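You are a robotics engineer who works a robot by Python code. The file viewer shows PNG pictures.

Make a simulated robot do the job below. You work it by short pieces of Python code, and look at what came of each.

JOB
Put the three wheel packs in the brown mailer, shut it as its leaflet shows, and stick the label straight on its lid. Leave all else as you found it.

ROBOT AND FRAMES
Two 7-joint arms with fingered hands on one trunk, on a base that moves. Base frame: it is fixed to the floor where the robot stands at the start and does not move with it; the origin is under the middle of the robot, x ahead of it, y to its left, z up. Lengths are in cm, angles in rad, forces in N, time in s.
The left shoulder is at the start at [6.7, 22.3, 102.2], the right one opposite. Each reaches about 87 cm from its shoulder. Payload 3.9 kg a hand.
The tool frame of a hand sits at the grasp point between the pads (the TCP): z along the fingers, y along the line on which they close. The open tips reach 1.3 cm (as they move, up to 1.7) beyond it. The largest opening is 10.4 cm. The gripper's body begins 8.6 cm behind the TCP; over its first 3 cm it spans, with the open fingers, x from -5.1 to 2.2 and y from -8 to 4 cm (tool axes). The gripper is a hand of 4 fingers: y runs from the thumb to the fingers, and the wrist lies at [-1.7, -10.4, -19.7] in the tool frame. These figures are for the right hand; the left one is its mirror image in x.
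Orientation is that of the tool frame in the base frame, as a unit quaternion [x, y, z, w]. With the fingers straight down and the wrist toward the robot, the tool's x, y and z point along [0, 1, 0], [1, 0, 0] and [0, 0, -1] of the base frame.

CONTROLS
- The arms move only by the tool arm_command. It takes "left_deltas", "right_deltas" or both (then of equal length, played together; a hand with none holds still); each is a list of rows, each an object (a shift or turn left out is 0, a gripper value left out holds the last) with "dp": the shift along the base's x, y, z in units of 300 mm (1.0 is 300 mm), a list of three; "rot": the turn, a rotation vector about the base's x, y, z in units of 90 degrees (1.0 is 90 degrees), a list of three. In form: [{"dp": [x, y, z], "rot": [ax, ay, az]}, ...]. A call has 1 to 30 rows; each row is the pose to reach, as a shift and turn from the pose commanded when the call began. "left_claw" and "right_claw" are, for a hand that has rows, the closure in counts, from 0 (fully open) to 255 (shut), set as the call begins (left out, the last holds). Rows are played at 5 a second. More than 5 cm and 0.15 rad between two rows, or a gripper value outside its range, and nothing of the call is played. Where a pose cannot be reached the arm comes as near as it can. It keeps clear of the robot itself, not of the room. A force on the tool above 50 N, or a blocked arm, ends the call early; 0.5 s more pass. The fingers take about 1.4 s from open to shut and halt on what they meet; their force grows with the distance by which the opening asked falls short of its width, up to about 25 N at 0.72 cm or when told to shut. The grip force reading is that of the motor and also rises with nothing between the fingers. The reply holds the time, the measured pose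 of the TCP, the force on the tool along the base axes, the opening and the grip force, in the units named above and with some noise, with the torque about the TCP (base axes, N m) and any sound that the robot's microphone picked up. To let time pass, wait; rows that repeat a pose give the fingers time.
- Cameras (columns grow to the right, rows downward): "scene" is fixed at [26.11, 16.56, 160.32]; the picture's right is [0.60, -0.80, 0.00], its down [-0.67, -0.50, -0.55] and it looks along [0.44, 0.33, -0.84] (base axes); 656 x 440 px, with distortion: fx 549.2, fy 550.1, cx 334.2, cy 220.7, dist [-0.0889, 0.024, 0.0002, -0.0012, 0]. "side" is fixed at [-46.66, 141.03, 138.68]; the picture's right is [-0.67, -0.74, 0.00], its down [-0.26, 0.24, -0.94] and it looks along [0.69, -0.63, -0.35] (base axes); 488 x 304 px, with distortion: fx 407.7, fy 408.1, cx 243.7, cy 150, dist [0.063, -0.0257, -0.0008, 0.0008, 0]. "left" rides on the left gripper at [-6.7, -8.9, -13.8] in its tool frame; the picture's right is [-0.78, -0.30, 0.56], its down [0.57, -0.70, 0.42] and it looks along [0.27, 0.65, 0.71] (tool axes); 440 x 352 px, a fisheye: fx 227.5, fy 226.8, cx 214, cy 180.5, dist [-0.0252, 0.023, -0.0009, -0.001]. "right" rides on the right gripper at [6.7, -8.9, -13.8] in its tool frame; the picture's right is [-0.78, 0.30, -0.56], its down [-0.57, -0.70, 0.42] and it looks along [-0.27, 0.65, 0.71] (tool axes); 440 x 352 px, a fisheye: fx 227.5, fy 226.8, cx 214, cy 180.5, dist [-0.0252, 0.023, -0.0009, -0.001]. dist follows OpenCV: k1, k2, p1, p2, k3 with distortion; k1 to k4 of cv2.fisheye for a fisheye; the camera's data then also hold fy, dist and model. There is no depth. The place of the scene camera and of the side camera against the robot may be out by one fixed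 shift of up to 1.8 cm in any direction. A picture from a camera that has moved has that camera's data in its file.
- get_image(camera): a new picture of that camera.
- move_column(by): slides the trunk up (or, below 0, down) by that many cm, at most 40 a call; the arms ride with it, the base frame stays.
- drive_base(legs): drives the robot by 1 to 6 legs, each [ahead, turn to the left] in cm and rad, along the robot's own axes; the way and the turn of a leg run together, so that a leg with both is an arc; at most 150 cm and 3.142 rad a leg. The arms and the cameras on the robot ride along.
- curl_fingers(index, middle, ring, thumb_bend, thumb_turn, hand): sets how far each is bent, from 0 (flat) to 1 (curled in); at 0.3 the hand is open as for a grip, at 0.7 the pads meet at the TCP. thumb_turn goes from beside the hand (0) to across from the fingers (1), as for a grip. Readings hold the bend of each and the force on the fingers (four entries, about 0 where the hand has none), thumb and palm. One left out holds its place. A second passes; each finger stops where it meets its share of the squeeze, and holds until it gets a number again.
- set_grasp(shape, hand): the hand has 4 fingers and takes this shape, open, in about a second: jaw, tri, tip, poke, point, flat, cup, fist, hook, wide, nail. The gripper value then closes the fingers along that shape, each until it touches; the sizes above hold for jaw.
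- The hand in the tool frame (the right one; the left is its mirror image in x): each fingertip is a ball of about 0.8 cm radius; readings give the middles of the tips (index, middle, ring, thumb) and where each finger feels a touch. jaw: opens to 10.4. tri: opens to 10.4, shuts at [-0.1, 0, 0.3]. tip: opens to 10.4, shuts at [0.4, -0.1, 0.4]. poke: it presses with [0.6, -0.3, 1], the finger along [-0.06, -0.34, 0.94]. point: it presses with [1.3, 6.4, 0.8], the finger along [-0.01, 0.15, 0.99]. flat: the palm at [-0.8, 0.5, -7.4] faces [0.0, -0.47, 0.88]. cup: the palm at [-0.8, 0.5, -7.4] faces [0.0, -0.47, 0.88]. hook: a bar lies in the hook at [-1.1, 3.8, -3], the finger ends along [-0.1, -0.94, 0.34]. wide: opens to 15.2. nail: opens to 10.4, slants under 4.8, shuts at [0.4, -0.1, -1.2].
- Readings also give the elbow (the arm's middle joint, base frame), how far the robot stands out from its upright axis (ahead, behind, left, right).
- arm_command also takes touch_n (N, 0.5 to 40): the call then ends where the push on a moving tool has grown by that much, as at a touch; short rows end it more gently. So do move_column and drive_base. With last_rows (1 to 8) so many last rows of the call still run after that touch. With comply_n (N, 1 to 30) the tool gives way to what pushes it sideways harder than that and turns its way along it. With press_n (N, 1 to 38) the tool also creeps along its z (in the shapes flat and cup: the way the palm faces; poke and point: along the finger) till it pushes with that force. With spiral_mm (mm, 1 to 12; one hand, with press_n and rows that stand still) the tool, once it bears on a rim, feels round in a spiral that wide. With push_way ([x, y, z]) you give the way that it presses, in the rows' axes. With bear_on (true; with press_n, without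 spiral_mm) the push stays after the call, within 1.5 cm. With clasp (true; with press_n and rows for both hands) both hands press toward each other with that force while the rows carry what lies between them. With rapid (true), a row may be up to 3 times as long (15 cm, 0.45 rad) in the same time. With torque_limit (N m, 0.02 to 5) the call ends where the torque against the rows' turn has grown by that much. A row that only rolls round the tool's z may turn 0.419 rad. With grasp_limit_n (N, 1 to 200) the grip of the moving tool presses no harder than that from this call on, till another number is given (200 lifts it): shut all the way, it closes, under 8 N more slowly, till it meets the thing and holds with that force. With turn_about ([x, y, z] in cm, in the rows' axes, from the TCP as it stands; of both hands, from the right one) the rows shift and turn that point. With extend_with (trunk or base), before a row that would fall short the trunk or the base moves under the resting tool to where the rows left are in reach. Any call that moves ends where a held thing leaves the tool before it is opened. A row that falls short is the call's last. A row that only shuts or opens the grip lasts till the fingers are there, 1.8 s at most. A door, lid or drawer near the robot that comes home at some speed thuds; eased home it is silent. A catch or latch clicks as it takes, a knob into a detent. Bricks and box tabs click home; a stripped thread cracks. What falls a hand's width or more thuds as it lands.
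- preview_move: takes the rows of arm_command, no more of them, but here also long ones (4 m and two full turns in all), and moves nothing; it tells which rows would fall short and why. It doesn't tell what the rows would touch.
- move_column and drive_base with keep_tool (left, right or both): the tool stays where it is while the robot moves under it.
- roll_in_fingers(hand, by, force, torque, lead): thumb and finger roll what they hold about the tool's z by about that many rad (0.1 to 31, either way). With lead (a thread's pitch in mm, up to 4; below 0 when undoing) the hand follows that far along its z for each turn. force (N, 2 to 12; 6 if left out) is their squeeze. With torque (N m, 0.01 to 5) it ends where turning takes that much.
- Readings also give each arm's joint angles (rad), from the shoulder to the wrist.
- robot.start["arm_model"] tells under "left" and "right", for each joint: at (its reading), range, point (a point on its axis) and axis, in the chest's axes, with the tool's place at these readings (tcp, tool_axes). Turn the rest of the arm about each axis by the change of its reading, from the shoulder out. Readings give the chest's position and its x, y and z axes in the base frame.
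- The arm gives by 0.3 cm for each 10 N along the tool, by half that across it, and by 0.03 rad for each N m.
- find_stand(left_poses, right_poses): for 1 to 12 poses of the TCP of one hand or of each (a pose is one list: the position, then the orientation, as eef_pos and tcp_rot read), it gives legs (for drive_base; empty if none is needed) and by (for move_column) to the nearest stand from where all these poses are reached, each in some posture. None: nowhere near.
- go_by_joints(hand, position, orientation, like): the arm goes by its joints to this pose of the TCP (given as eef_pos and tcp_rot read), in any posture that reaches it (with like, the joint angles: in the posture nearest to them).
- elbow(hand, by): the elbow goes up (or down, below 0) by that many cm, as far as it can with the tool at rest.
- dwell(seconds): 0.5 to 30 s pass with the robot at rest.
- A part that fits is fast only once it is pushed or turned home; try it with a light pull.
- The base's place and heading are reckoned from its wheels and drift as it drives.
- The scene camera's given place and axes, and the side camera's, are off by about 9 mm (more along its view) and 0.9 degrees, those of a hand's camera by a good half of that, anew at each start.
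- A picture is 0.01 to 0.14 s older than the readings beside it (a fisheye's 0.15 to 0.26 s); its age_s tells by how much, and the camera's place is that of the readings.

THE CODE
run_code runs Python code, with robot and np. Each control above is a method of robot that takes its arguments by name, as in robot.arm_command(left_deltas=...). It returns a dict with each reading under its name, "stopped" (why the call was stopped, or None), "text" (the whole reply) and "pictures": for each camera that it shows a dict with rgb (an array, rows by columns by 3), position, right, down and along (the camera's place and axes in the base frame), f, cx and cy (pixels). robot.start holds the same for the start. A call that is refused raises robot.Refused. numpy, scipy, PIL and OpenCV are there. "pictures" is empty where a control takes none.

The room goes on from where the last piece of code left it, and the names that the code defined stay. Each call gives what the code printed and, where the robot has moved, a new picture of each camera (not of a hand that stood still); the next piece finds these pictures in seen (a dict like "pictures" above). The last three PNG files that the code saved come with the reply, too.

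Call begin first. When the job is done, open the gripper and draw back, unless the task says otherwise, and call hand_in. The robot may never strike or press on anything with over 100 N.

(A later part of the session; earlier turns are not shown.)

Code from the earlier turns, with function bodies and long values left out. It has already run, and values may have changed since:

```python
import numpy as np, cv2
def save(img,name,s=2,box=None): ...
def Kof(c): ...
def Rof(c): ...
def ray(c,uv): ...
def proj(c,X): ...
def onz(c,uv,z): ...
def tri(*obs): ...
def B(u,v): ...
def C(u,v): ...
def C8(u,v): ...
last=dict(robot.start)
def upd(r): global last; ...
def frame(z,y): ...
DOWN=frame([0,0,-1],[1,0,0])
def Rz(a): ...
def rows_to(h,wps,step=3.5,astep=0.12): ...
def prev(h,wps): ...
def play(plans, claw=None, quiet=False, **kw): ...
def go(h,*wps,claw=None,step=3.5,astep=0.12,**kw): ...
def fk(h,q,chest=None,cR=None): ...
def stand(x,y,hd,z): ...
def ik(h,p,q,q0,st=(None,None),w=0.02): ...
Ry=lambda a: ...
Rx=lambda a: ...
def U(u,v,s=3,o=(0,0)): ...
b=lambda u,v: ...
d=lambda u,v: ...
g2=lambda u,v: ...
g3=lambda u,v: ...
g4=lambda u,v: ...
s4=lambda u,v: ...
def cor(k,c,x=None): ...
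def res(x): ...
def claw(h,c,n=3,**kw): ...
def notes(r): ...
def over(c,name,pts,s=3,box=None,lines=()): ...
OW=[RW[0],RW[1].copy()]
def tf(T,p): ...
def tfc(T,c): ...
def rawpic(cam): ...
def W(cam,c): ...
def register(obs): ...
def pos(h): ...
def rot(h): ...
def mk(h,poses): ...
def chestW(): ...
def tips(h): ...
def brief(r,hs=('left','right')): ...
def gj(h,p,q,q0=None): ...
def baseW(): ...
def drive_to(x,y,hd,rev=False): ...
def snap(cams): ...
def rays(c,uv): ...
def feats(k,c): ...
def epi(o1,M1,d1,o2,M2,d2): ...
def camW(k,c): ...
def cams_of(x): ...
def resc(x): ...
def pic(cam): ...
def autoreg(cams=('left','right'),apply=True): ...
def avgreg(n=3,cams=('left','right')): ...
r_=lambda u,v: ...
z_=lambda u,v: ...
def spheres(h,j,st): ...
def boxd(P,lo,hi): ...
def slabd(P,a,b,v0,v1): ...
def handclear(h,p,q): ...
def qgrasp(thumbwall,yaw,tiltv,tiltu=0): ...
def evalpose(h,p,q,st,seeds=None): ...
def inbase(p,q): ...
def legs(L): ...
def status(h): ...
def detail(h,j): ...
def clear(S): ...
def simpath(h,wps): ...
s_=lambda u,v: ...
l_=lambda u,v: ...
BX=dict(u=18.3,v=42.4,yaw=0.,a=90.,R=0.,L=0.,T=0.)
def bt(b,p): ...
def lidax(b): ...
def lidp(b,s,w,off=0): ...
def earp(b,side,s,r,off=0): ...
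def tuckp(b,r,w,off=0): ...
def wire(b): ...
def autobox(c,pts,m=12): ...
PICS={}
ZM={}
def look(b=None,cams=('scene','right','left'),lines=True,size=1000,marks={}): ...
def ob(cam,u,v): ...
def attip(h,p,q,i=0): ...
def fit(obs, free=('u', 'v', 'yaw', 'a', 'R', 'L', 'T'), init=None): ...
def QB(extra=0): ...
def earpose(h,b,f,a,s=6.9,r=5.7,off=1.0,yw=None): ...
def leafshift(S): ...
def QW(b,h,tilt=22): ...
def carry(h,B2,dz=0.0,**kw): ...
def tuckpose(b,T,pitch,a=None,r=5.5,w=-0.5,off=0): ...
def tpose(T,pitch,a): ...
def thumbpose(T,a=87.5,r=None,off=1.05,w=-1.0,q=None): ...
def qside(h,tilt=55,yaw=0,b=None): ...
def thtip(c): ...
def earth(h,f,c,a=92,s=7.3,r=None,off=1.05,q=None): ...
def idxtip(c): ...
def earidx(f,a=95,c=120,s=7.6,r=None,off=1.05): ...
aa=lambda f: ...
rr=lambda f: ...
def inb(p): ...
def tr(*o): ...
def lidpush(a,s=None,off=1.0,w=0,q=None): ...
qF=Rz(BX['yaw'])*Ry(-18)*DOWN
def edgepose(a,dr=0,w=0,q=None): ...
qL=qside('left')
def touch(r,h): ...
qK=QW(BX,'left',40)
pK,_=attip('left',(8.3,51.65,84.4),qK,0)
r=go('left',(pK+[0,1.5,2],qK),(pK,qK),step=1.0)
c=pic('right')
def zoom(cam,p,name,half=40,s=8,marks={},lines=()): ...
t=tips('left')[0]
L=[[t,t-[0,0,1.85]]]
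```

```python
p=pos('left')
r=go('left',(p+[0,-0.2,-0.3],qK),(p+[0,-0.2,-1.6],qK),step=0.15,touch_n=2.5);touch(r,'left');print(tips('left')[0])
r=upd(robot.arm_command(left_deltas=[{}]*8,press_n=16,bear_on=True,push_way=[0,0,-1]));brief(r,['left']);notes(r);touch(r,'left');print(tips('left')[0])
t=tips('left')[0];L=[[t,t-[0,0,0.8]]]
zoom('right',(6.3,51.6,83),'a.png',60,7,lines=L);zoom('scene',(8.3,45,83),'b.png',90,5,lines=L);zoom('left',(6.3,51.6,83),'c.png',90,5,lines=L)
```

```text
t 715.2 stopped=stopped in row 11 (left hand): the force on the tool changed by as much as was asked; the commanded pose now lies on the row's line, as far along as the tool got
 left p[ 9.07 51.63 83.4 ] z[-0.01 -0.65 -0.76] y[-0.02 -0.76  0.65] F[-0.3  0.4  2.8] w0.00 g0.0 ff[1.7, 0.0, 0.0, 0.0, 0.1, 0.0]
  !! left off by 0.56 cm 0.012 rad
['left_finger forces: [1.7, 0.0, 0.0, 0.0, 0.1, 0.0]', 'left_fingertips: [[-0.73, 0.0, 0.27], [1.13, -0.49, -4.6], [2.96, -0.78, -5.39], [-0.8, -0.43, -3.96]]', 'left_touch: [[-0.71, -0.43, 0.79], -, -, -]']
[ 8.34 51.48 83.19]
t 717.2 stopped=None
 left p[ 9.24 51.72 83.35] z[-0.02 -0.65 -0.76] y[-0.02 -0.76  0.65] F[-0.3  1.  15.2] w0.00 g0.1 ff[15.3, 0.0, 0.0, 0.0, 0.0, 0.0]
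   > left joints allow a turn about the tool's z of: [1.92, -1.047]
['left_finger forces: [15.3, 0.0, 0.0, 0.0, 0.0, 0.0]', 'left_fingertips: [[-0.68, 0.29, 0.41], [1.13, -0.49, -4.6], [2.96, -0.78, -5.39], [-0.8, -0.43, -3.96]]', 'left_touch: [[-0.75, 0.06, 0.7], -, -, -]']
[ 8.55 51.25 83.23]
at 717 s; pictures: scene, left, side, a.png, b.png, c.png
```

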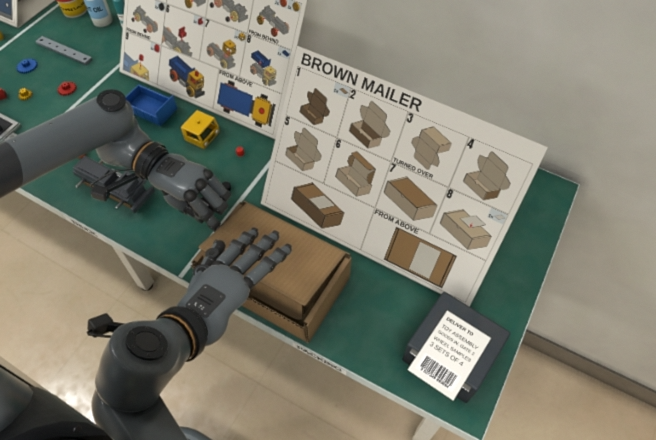

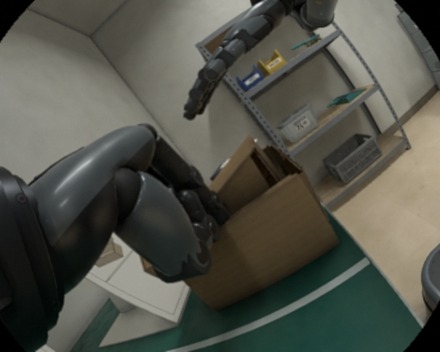

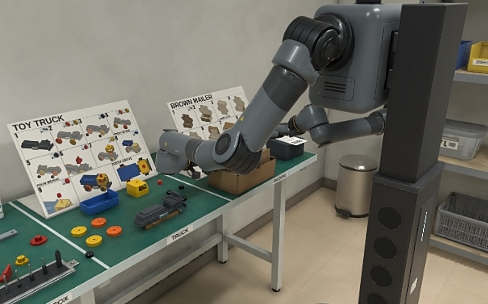

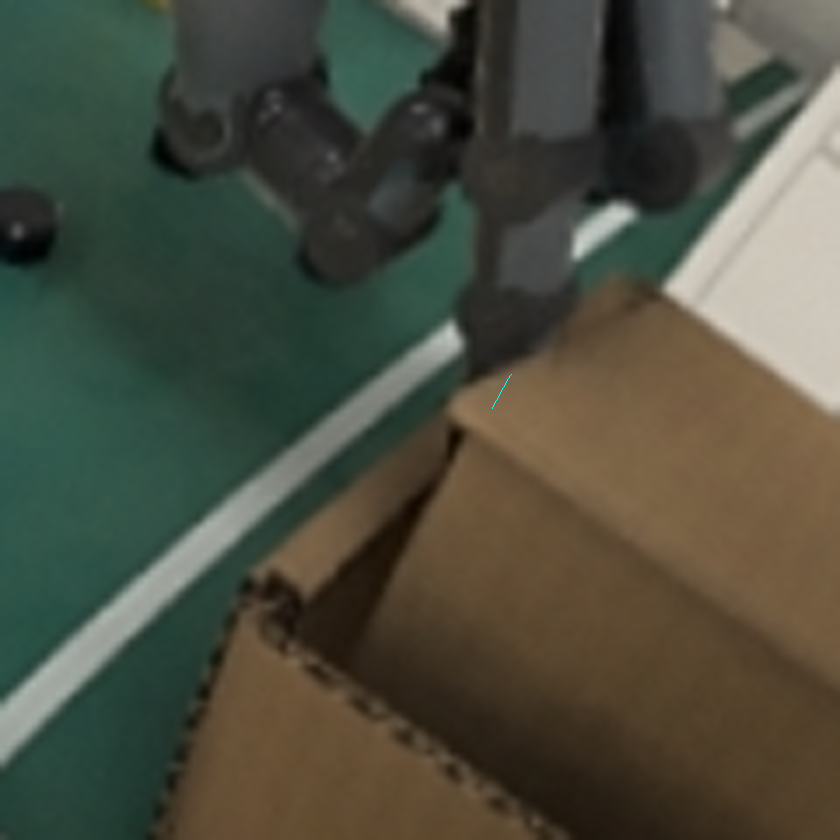

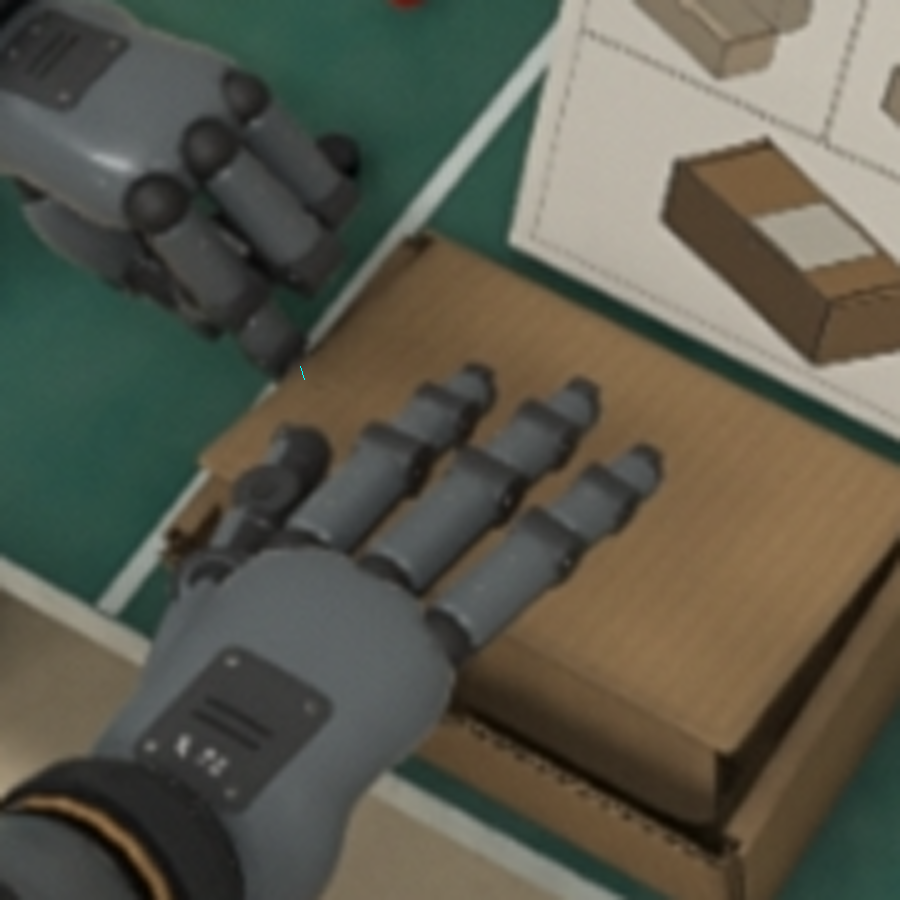

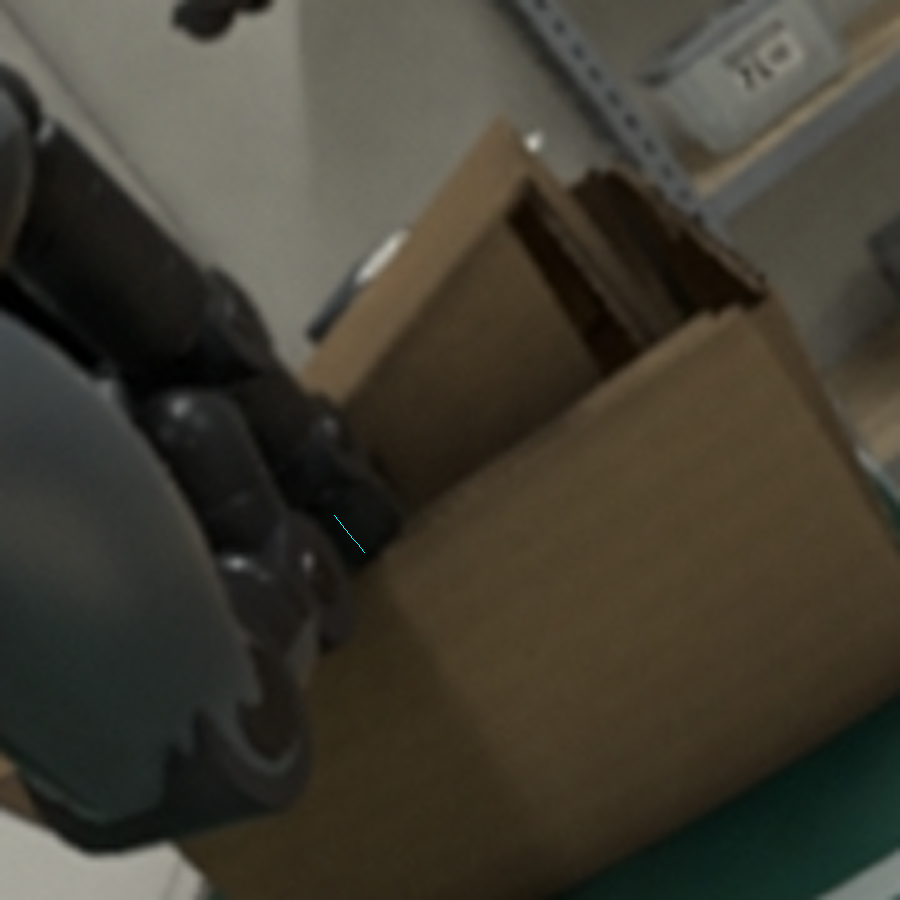

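```python
BX.update(u=15.35,v=40.9,yaw=-1.4,a=13,T=107)
q45=Rz(BX['yaw'])*Ry(-45)*DOWN
def thm(a,T,r,off=1.0,w=3.0,q=None):
    q=q45 if q is None else q
    return tuckp(dict(BX,a=a,T=T),r,w,off)-q.apply([0,-3.6,0.35]),q
def tnorm(a,T):
    b=dict(BX,a=a,T=T);n=tuckp(b,1,0,1)-tuckp(b,1,0,0);return n
def wayB(n): return (Rz(-OW[0]).apply(n)).tolist()
r=go('right',((-3,41,91),qF))
r=upd(robot.set_grasp(shape='jaw',hand='right'))
p0,_=thm(13,107,1.3,off=2.2)
W8=[(p0+[-1,0,4],q45),(p0,q45)]+[thm(a,111,rr_) for a,rr_ in ((13,1.3),(40,1.7),(70,2.2),(95,2.6),(120,3.0))]
prev('right',W8);simpath('right',W8)
r=go('right',W8[0],claw=120);r=go('right',W8[1],step=1.0);print(tips('right').round(1));brief(last,['left'])
look(BX,lines=True)
```

```text
t 718.6 stopped=None
 right p[-2.83 40.96 91.1 ] z[ 0.31 -0.01 -0.95] y[ 0.95 -0.03  0.31] F[ 0.2  0.4 -0.4] w9.60 g0.1 ff[0.0, 0.0, 0.1, 0.0, 0.0, 0.0]
every row is in reach
right fingertips at the last pose, as now bent (base frame): [[70.6, 53.7, 101.9], [71.0, 51.4, 101.9], [71.0, 49.0, 102.3], [62.3, 52.3, 93.5]]
[-1.3 42.1 91. ] e0.0 [-0.07  0.49 -1.25  2.05 -1.01 -1.3   1.44] [-33.  10. 101.] {'wall': 54.1, 'leaf': 23.4, 'strut': 27.8}
[ 0.3 43.2 90.8] e0.0 [-0.02  0.48 -1.28  1.93 -1.17 -1.28  1.59] [-32.  10. 101.] {'wall': 53.3, 'leaf': 22.9, 'strut': 27.1}
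[ 2.  44.2 90.7] e0.0 [ 0.05  0.45 -1.3   1.79 -1.32 -1.29  1.74] [-30.  11. 101.] {'wall': 52.7, 'leaf': 22.4, 'strut': 26.4}
[ 3.  44.2 86.7] e0.0 [ 0.07  0.42 -1.31  1.64 -1.33 -1.27  1.86] [-29.  11. 101.] {'wall': 51.7, 'leaf': 19.5, 'strut': 25.8}
[ 4.2 44.2 86.7] e0.0 [ 0.09  0.41 -1.29  1.63 -1.32 -1.25  1.86] [-28.  12. 101.] {'wall': 50.4, 'leaf': 18.4, 'strut': 24.5}
[ 5.3 44.1 89.5] e0.0 [ 0.1   0.43 -1.27  1.71 -1.28 -1.24  1.78] [-28.  11. 101.] {'wall': 49.4, 'leaf': 18.9, 'strut': 23.2}
[ 6.3 44.1 92.3] e0.0 [ 0.11  0.43 -1.24  1.78 -1.23 -1.24  1.69] [-28.  11. 101.] {'wall': 48.3, 'leaf': 19.5, 'strut': 22.1}
[ 8.6 44.1 94.5] e0.0 [ 0.15  0.42 -1.19  1.81 -1.17 -1.22  1.62] [-26.  11. 101.] {'wall': 46.0, 'leaf': 18.6, 'strut': 20.0}
[11.  44.  96.7] e0.0 [ 0.19  0.4  -1.15  1.83 -1.1  -1.21  1.56] [-25.  12. 101.] {'wall': 43.7, 'leaf': 17.7, 'strut': 18.3}
[13.5 43.9 97.6] e0.0 [ 0.24  0.39 -1.11  1.8  -1.05 -1.18  1.54] [-23.  12. 102.] {'wall': 41.1, 'leaf': 15.9, 'strut': 16.1}
[16.1 43.9 98.4] e0.0 [ 0.29  0.37 -1.07  1.77 -1.   -1.15  1.52] [-22.  13. 102.] {'wall': 38.5, 'leaf': 14.1, 'strut': 14.1}
[18.7 43.8 98.1] e0.0 [ 0.34  0.36 -1.05  1.69 -0.97 -1.11  1.54] [-20.  13. 102.] {'wall': 35.9, 'leaf': 11.7, 'strut': 11.7}
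[21.4 43.8 97.9] e0.0 [ 0.39  0.34 -1.02  1.61 -0.94 -1.07  1.56] [-19.  14. 103.] {'wall': 33.2, 'leaf': 9.3, 'strut': 9.4}
t 720.9 stopped=None
 right p[ 2.04 44.32 90.52] z[ 0.71 -0.02 -0.71] y[ 0.71 -0.02  0.71] F[0.7 0.1 0. ] w5.13 g0.0 ff[0.0, 0.0, 0.0, 0.1, 0.0, 0.0]
t 722.2 stopped=None
 right p[ 2.85 44.11 86.77] z[ 0.71 -0.01 -0.71] y[ 0.71 -0.02  0.71] F[-0.8  0.1  0.2] w5.50 g0.1 ff[0.0, 0.0, 0.0, 0.0, 0.0, 0.0]
[[ 5.6 45.  88.9]
 [ 5.6 42.9 89. ]
 [ 5.3 40.8 89.3]
 [ 0.5 44.1 84. ]]
t 722.2 stopped=None
 left p[ 9.12 51.42 83.3 ] z[-0.01 -0.65 -0.76] y[-0.02 -0.76  0.65] F[-0.4 -0.7 17.8] w0.00 g0.0 ff[16.6, 0.1, 0.0, 0.0, 0.1, 0.0]
at 722 s; pictures: scene, right, side, a.png, b.png, c.png
```

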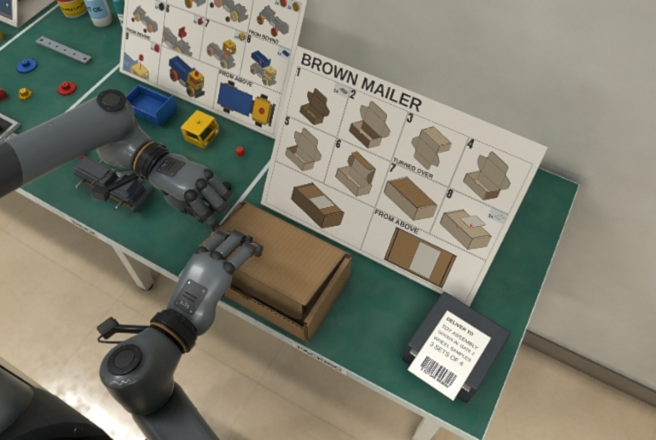

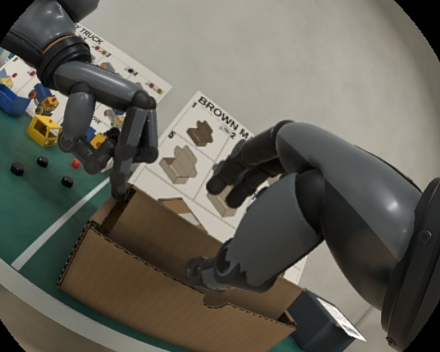

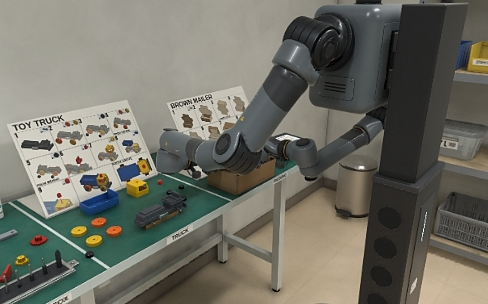

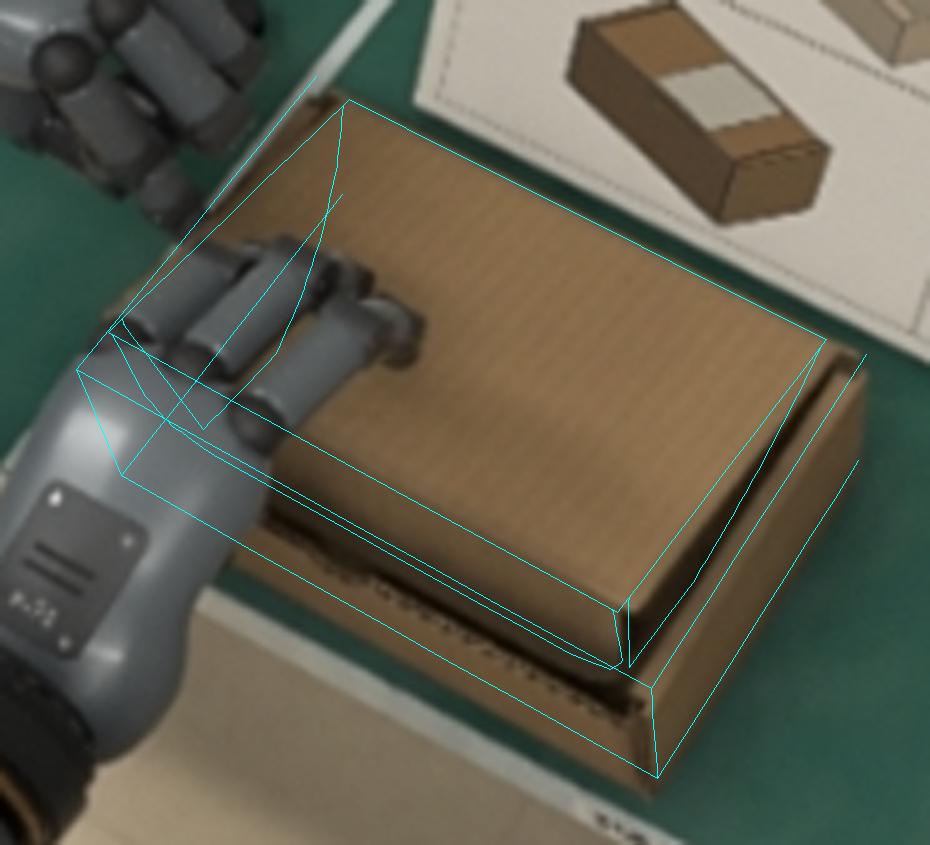

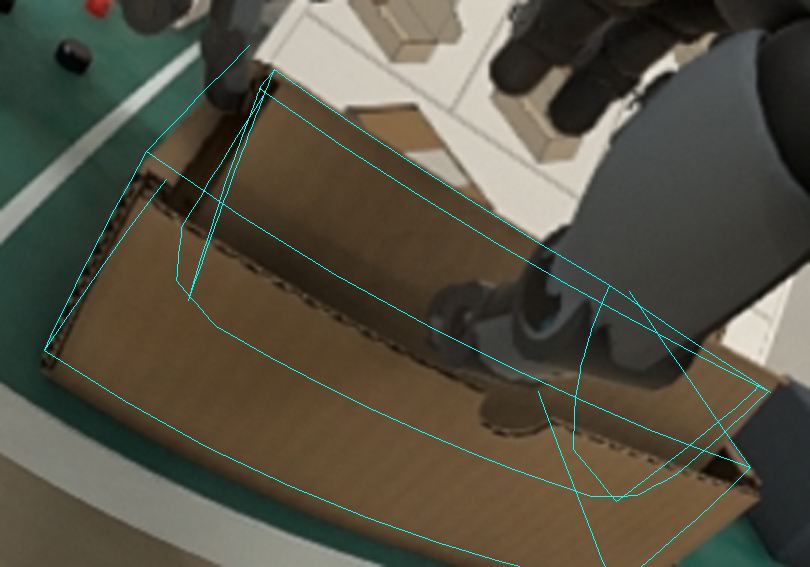

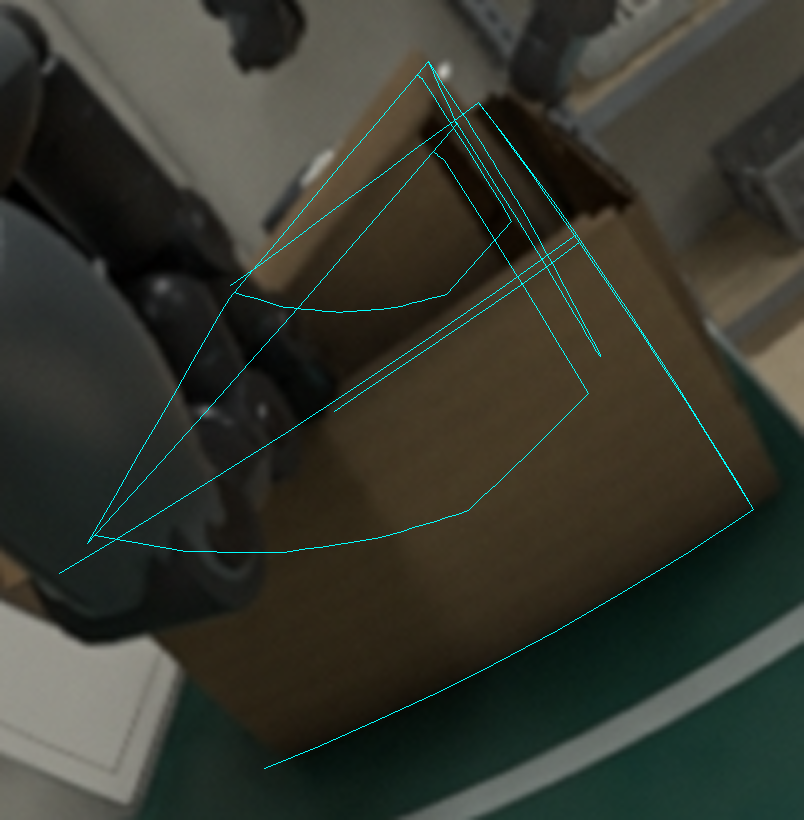

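```python
p,_=thm(13,108,1.2,off=0.6)
r=go('right',(p,q45),step=0.2,touch_n=2.5);touch(r,'right');print(tips('right')[3])
r=upd(robot.arm_command(right_deltas=[{}]*5,press_n=4,push_way=wayB(-tnorm(13,110))));brief(r);touch(r,'right')
rO=lambda a: np.interp(a,[13,120],[1.2,2.8])
def openseg(a0,a1,n=4.0):
    d=pos('right')-thm(a0,111,rO(a0))[0];print('offset',d.round(2))
    A=np.linspace(a0,a1,5)[1:]
    r=go('right',*[(thm(a,111,rO(a))[0]+d,q45) for a in A],step=0.35,press_n=n,push_way=wayB(-tnorm((a0+a1)/2,111)));notes(r);touch(r,'right');brief(r,['left'])
openseg(13,27);openseg(27,42)
look(dict(BX,a=42,T=111),lines=True)
```

```text
t 724.5 stopped=None
 right p[ 4.6  44.15 86.92] z[ 0.7  -0.02 -0.71] y[ 0.71 -0.02  0.71] F[-1.7  0.3  0.3] w5.59 g0.1 ff[0.1, 0.0, 0.1, 0.0, 1.7, 0.0]
['right_finger forces: [0.1, 0.0, 0.1, 0.0, 1.7, 0.0]', 'right_fingertips: [[0.96, 3.46, 0.38], [-1.1, 3.59, 0.38], [-3.26, 3.61, -0.04], [0.01, -3.77, 0.3]]', 'right_touch: [-, -, -, [0.04, -3.2, 0.76]]']
[ 2.14 44.22 84.05]
t 725.9 stopped=None
 left p[ 8.99 51.68 83.1 ] z[-0.01 -0.65 -0.76] y[-0.02 -0.76  0.65] F[ 1.   2.3 16.2] w0.00 g0.0 ff[15.5, 0.0, 0.1, 0.0, 0.0, 0.0]
 right p[ 4.62 44.08 86.94] z[ 0.7  -0.02 -0.71] y[ 0.71 -0.02  0.71] F[-2.5  0.8  0. ] w5.44 g0.1 ff[0.1, 0.0, 0.1, 0.1, 1.9, 0.0]
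['right_finger forces: [0.1, 0.0, 0.1, 0.1, 1.9, 0.0]', 'right_fingertips: [[0.96, 3.46, 0.38], [-1.1, 3.59, 0.38], [-3.26, 3.61, -0.04], [0.02, -3.66, 0.19]]', 'right_touch: [-, -, -, [0.03, -3.1, 0.71]]']
offset [ 0.39 -0.09  0.15]
t 728.8 stopped=None
 right p[ 5.52 44.1  89.93] z[ 0.71 -0.02 -0.7 ] y[ 0.7  -0.02  0.71] F[-2.1  0.4  0.7] w5.69 g0.1 ff[0.1, 0.0, 0.0, 0.0, 2.5, 0.0]
   > right joints allow a turn about the tool's z of: [1.047, -3.665]
['right_finger forces: [0.1, 0.0, 0.0, 0.0, 2.5, 0.0]', 'right_fingertips: [[0.96, 3.46, 0.38], [-1.1, 3.59, 0.38], [-3.26, 3.61, -0.04], [-0.01, -3.71, 0.37]]', 'right_touch: [-, -, -, [0.0, -3.22, 0.94]]']
t 728.8 stopped=None
 left p[ 8.98 51.67 83.1 ] z[-0.01 -0.65 -0.76] y[-0.02 -0.76  0.65] F[ 0.6  1.3 15.7] w0.00 g0.0 ff[15.4, 0.1, 0.1, 0.0, 0.0, 0.0]
offset [ 0.52 -0.05  0.13]
t 731.7 stopped=None
 right p[ 6.98 44.07 92.76] z[ 0.7  -0.02 -0.71] y[ 0.71 -0.01  0.7 ] F[-5.3 -0.4 -0.7] w5.48 g0.1 ff[0.0, 0.0, 0.0, 0.0, 4.0, 0.0]
   > right joints allow a turn about the tool's z of: [1.047, -4.014]
['right_finger forces: [0.0, 0.0, 0.0, 0.0, 4.0, 0.0]', 'right_fingertips: [[0.96, 3.46, 0.38], [-1.1, 3.59, 0.38], [-3.26, 3.61, -0.04], [-0.1, -3.59, 0.26]]', 'right_touch: [-, -, -, [0.07, -3.29, 0.96]]']
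t 731.7 stopped=None
 left p[ 9.12 51.7  83.1 ] z[-0.01 -0.66 -0.76] y[-0.02 -0.76  0.66] F[ 2.2  4.3 14.7] w0.00 g0.1 ff[11.5, 5.5, 0.0, 0.0, 0.1, 0.0]
at 732 s; pictures: scene, right, side, a.png, b.png, c.png
```

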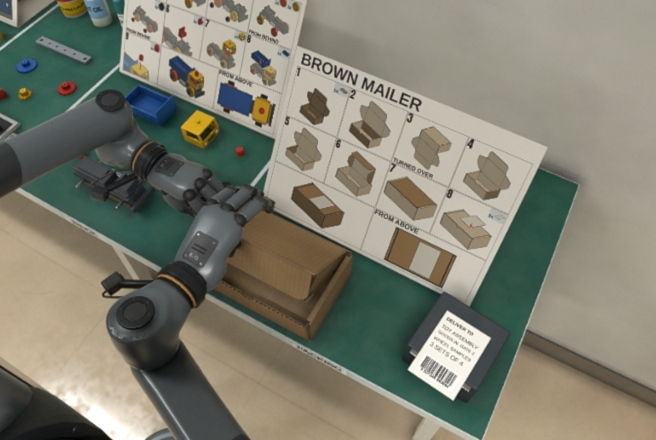

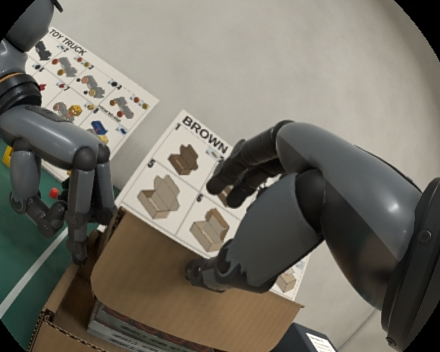

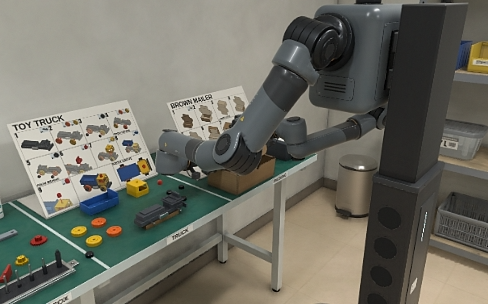

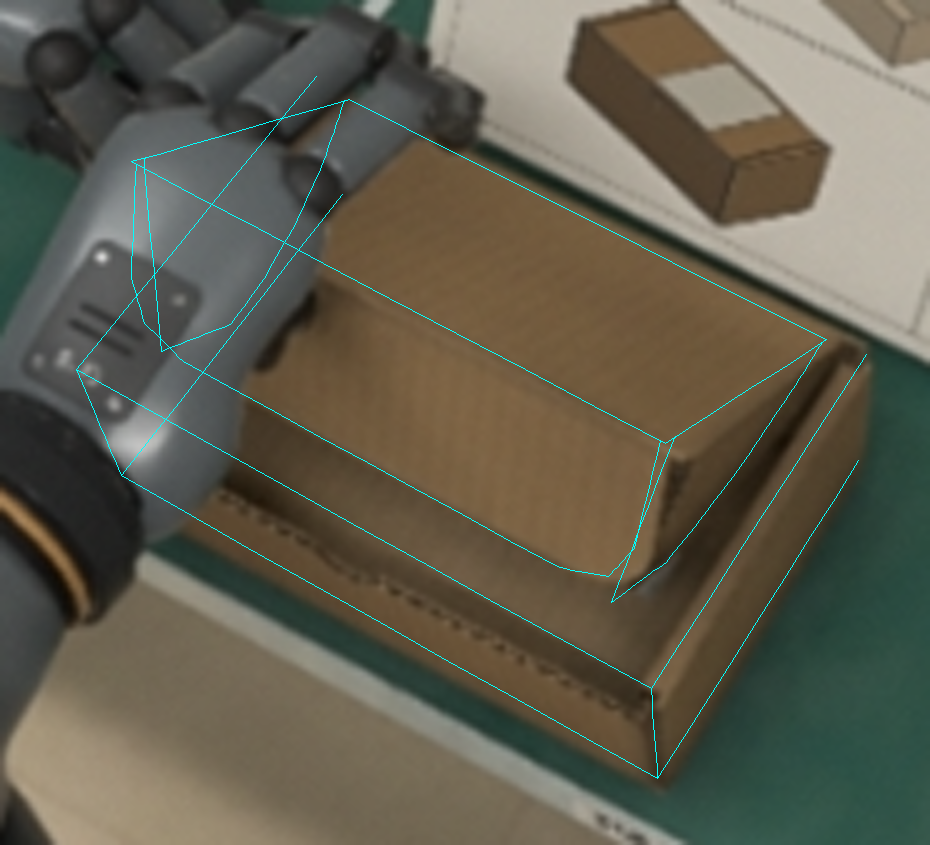

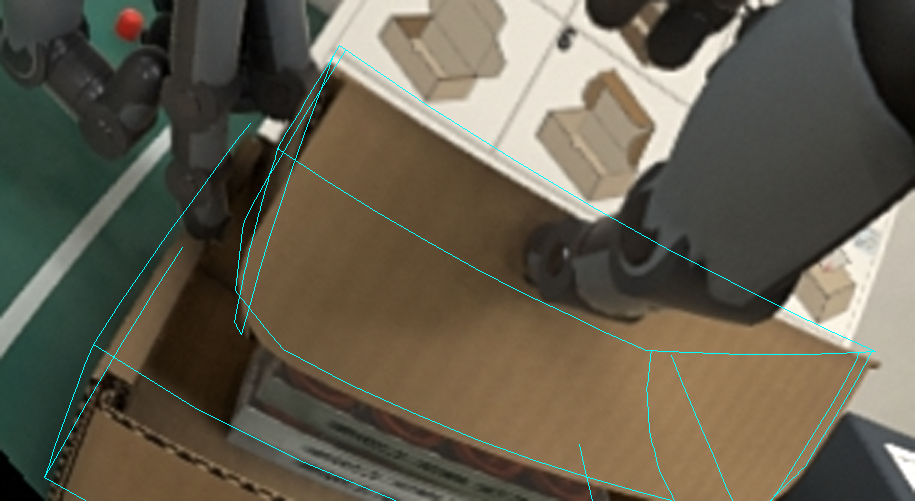

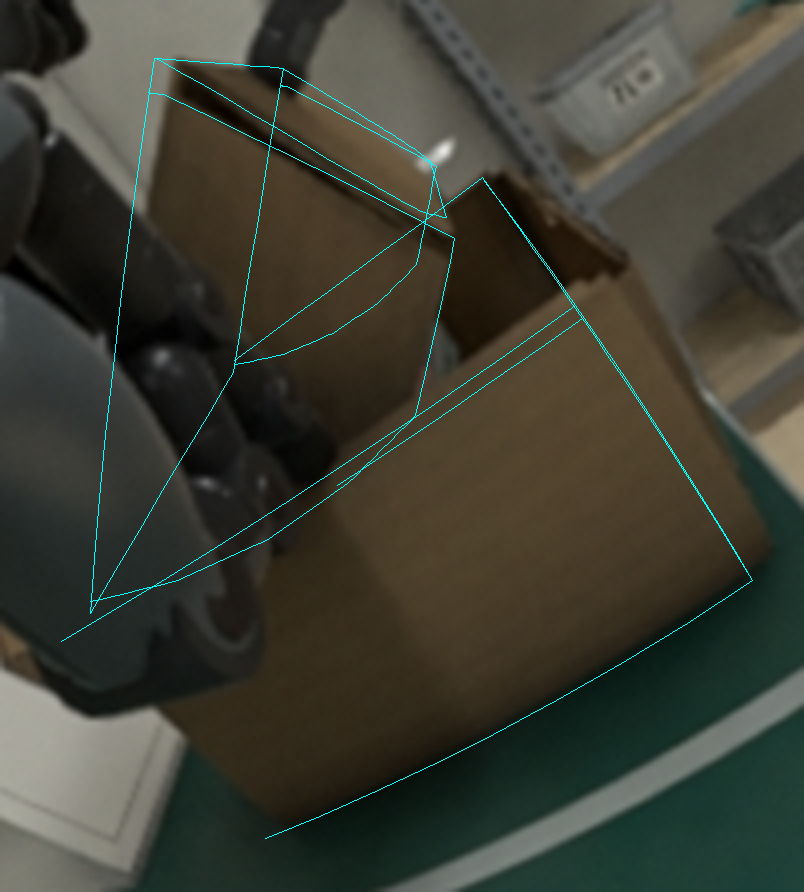

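```python
r=upd(robot.dwell(seconds=0.6));brief(r);touch(r,'left');print(r['left_touch'] if 'left_touch' in r else None)
for t in r['left_touch']:
    if t is not None and not isinstance(t,str): 
        p=pos('left')+rot('left').apply(t);print(p.round(2),inb(p))
zoom('right',(9,50.5,86),'a.png',70,6);zoom('left',(9,50.5,86),'b.png',100,4);zoom('scene',(9,50.5,86),'c.png',50,8)
```

```text
t 732.3 stopped=None
 left p[ 9.12 51.7  83.1 ] z[-0.02 -0.66 -0.75] y[-0.02 -0.75  0.66] F[ 3.1  4.1 15. ] w0.00 g0.0 ff[11.5, 5.6, 0.0, 0.0, 0.0, 0.1]
 right p[ 6.99 44.06 92.78] z[ 0.7  -0.02 -0.71] y[ 0.71 -0.01  0.7 ] F[-4.1 -0.9 -1.5] w5.48 g0.0 ff[0.0, 0.0, 0.0, 0.0, 3.8, 0.0]
['left_finger forces: [11.5, 5.6, 0.0, 0.0, 0.0, 0.1]', 'left_fingertips: [[-0.66, 0.25, 0.32], [1.13, -0.49, -4.6], [2.96, -0.78, -5.39], [-0.8, -0.43, -3.96]]', 'left_touch: [[-0.66, -0.12, 0.83], [0.9, 3.71, -2.15], -, -]']
[[-0.66, -0.12, 0.83], [0.9, 3.71, -2.15], None, None]
[ 8.45 51.26 82.39] [-7.15 10.19 82.39]
[ 9.98 50.29 87.16] [-5.6   9.26 87.16]
at 732 s; pictures: scene, side, a.png, b.png, c.png
```

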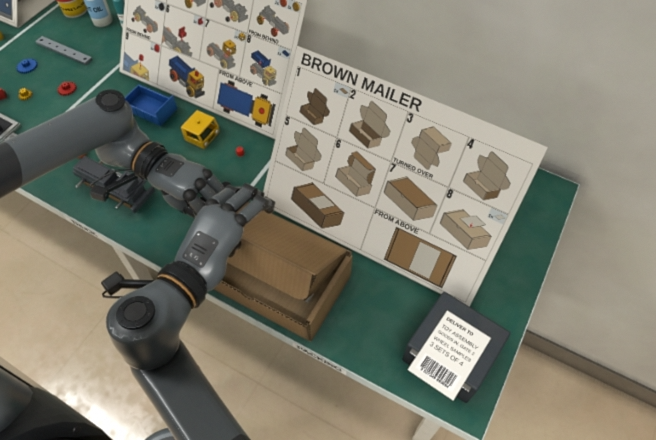

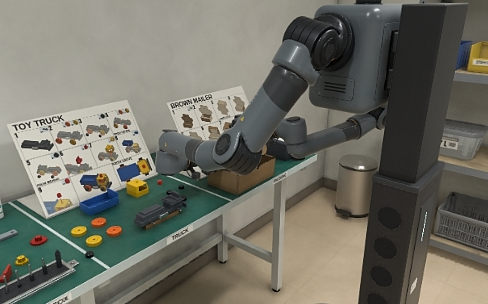

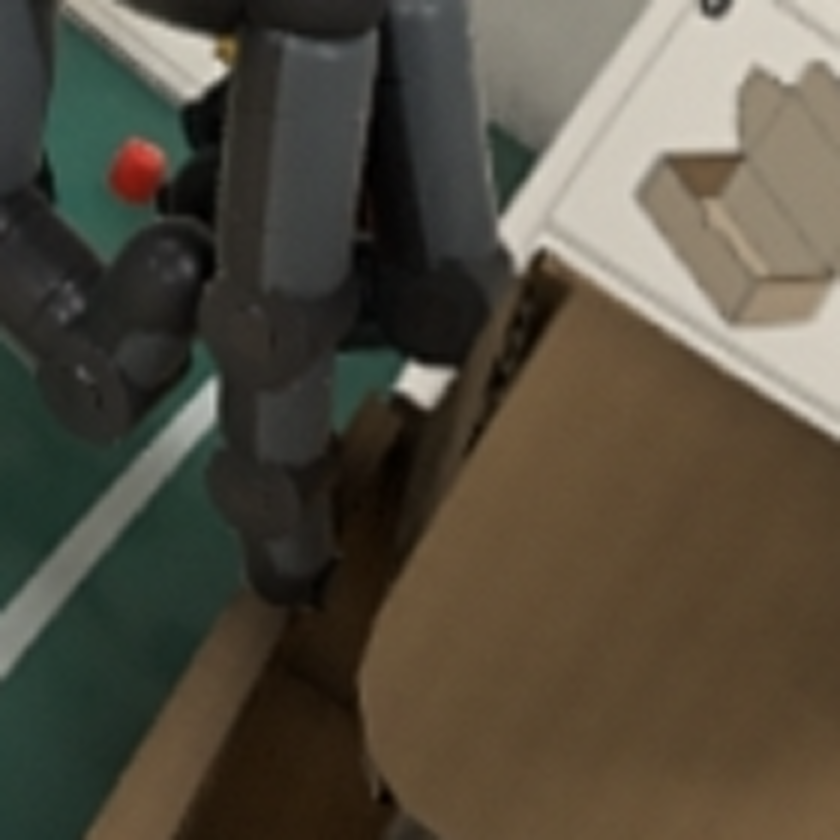

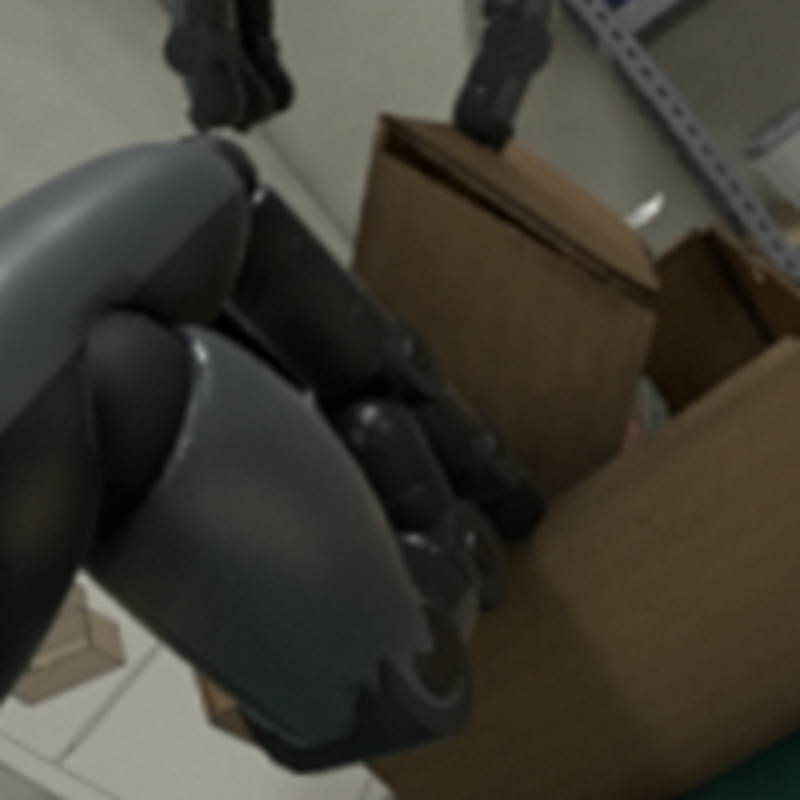

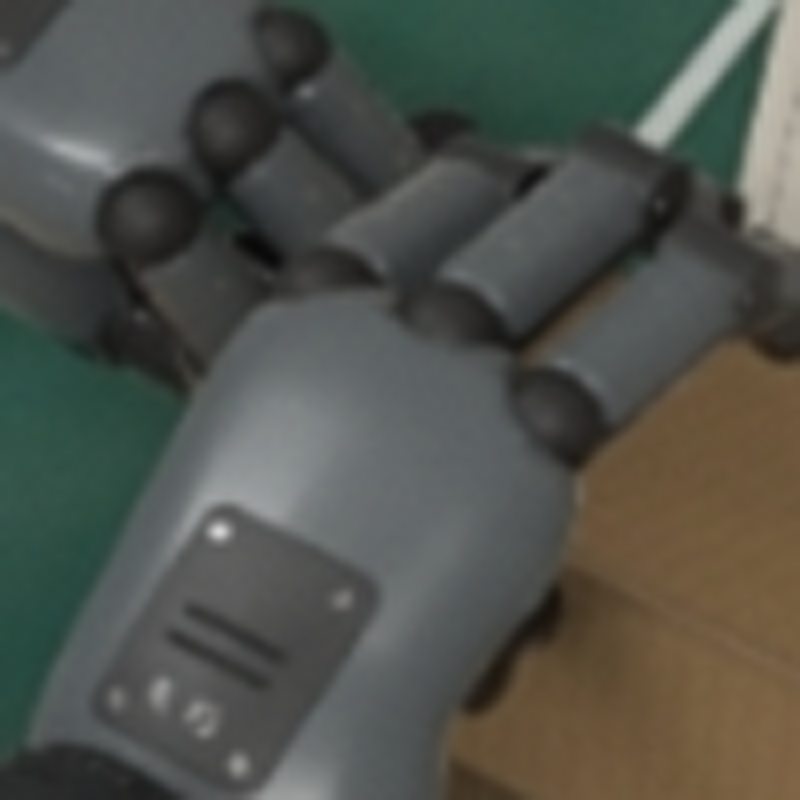

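```python
c0=pos('left')+rot('left').apply(last['left_fingertips'][0])
qK2=Rz(20)*QW(BX,'left',46)
rows=[]
for k in np.linspace(0,1,11)[1:]:
    q=Rz(20*k)*QW(BX,'left',40.7+5.3*k)
    rows.append((c0+[0,0.12*k,0]-q.apply(last['left_fingertips'][0]),q))
print(rows[-1][0]+qK2.apply([0.9,3.71,-2.15]),rows[-1][0]+qK2.apply([-1.7*-1,-10.4,-19.7]))
prev('left',rows[-1:])
r=play({'left':rows},press_n=16,bear_on=True,push_way=[0,0,-1]);notes(r);touch(r,'left');brief(r,['right']);print(tips('left')[0])
zoom('right',(9,50.5,86),'a.png',70,6);zoom('left',(9,50.5,86),'b.png',100,4);zoom('side',(9,65,82),'c.png',50,8)
```

```text
[10.13 51.34 87.23] [ 3.73 72.85 89.27]
every row is in reach
left fingertips at the last pose, as now bent (base frame): [[52.4, 57.8, 82.3], [52.3, 62.2, 85.3], [53.6, 63.8, 85.6], [50.8, 61.1, 84.9]]
t 734.8 stopped=None
 left p[ 8.93 51.89 83.1 ] z[ 0.22 -0.68 -0.7 ] y[ 0.22 -0.66  0.71] F[-0.4  2.1 15.7] w0.00 g0.1 ff[15.4, 0.1, 0.0, 0.0, 0.1, 0.0]
   > left joints allow a turn about the tool's z of: [6.283, -0.698]
['left_finger forces: [15.4, 0.1, 0.0, 0.0, 0.1, 0.0]', 'left_fingertips: [[-0.66, 0.25, 0.32], [1.13, -0.49, -4.6], [2.96, -0.78, -5.39], [-0.8, -0.43, -3.96]]', 'left_touch: [[-0.72, 0.03, 0.66], -, -, -]']
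t 734.8 stopped=None
 right p[ 7.   44.09 92.91] z[ 0.7  -0.02 -0.71] y[ 0.71 -0.01  0.71] F[-1.  -1.5  0.9] w5.69 g0.0 ff[0.0, 0.0, 0.1, 0.0, 2.5, 0.0]
[ 8.43 51.3  83.06]
at 735 s; pictures: scene, left, side, a.png, b.png, c.png
```

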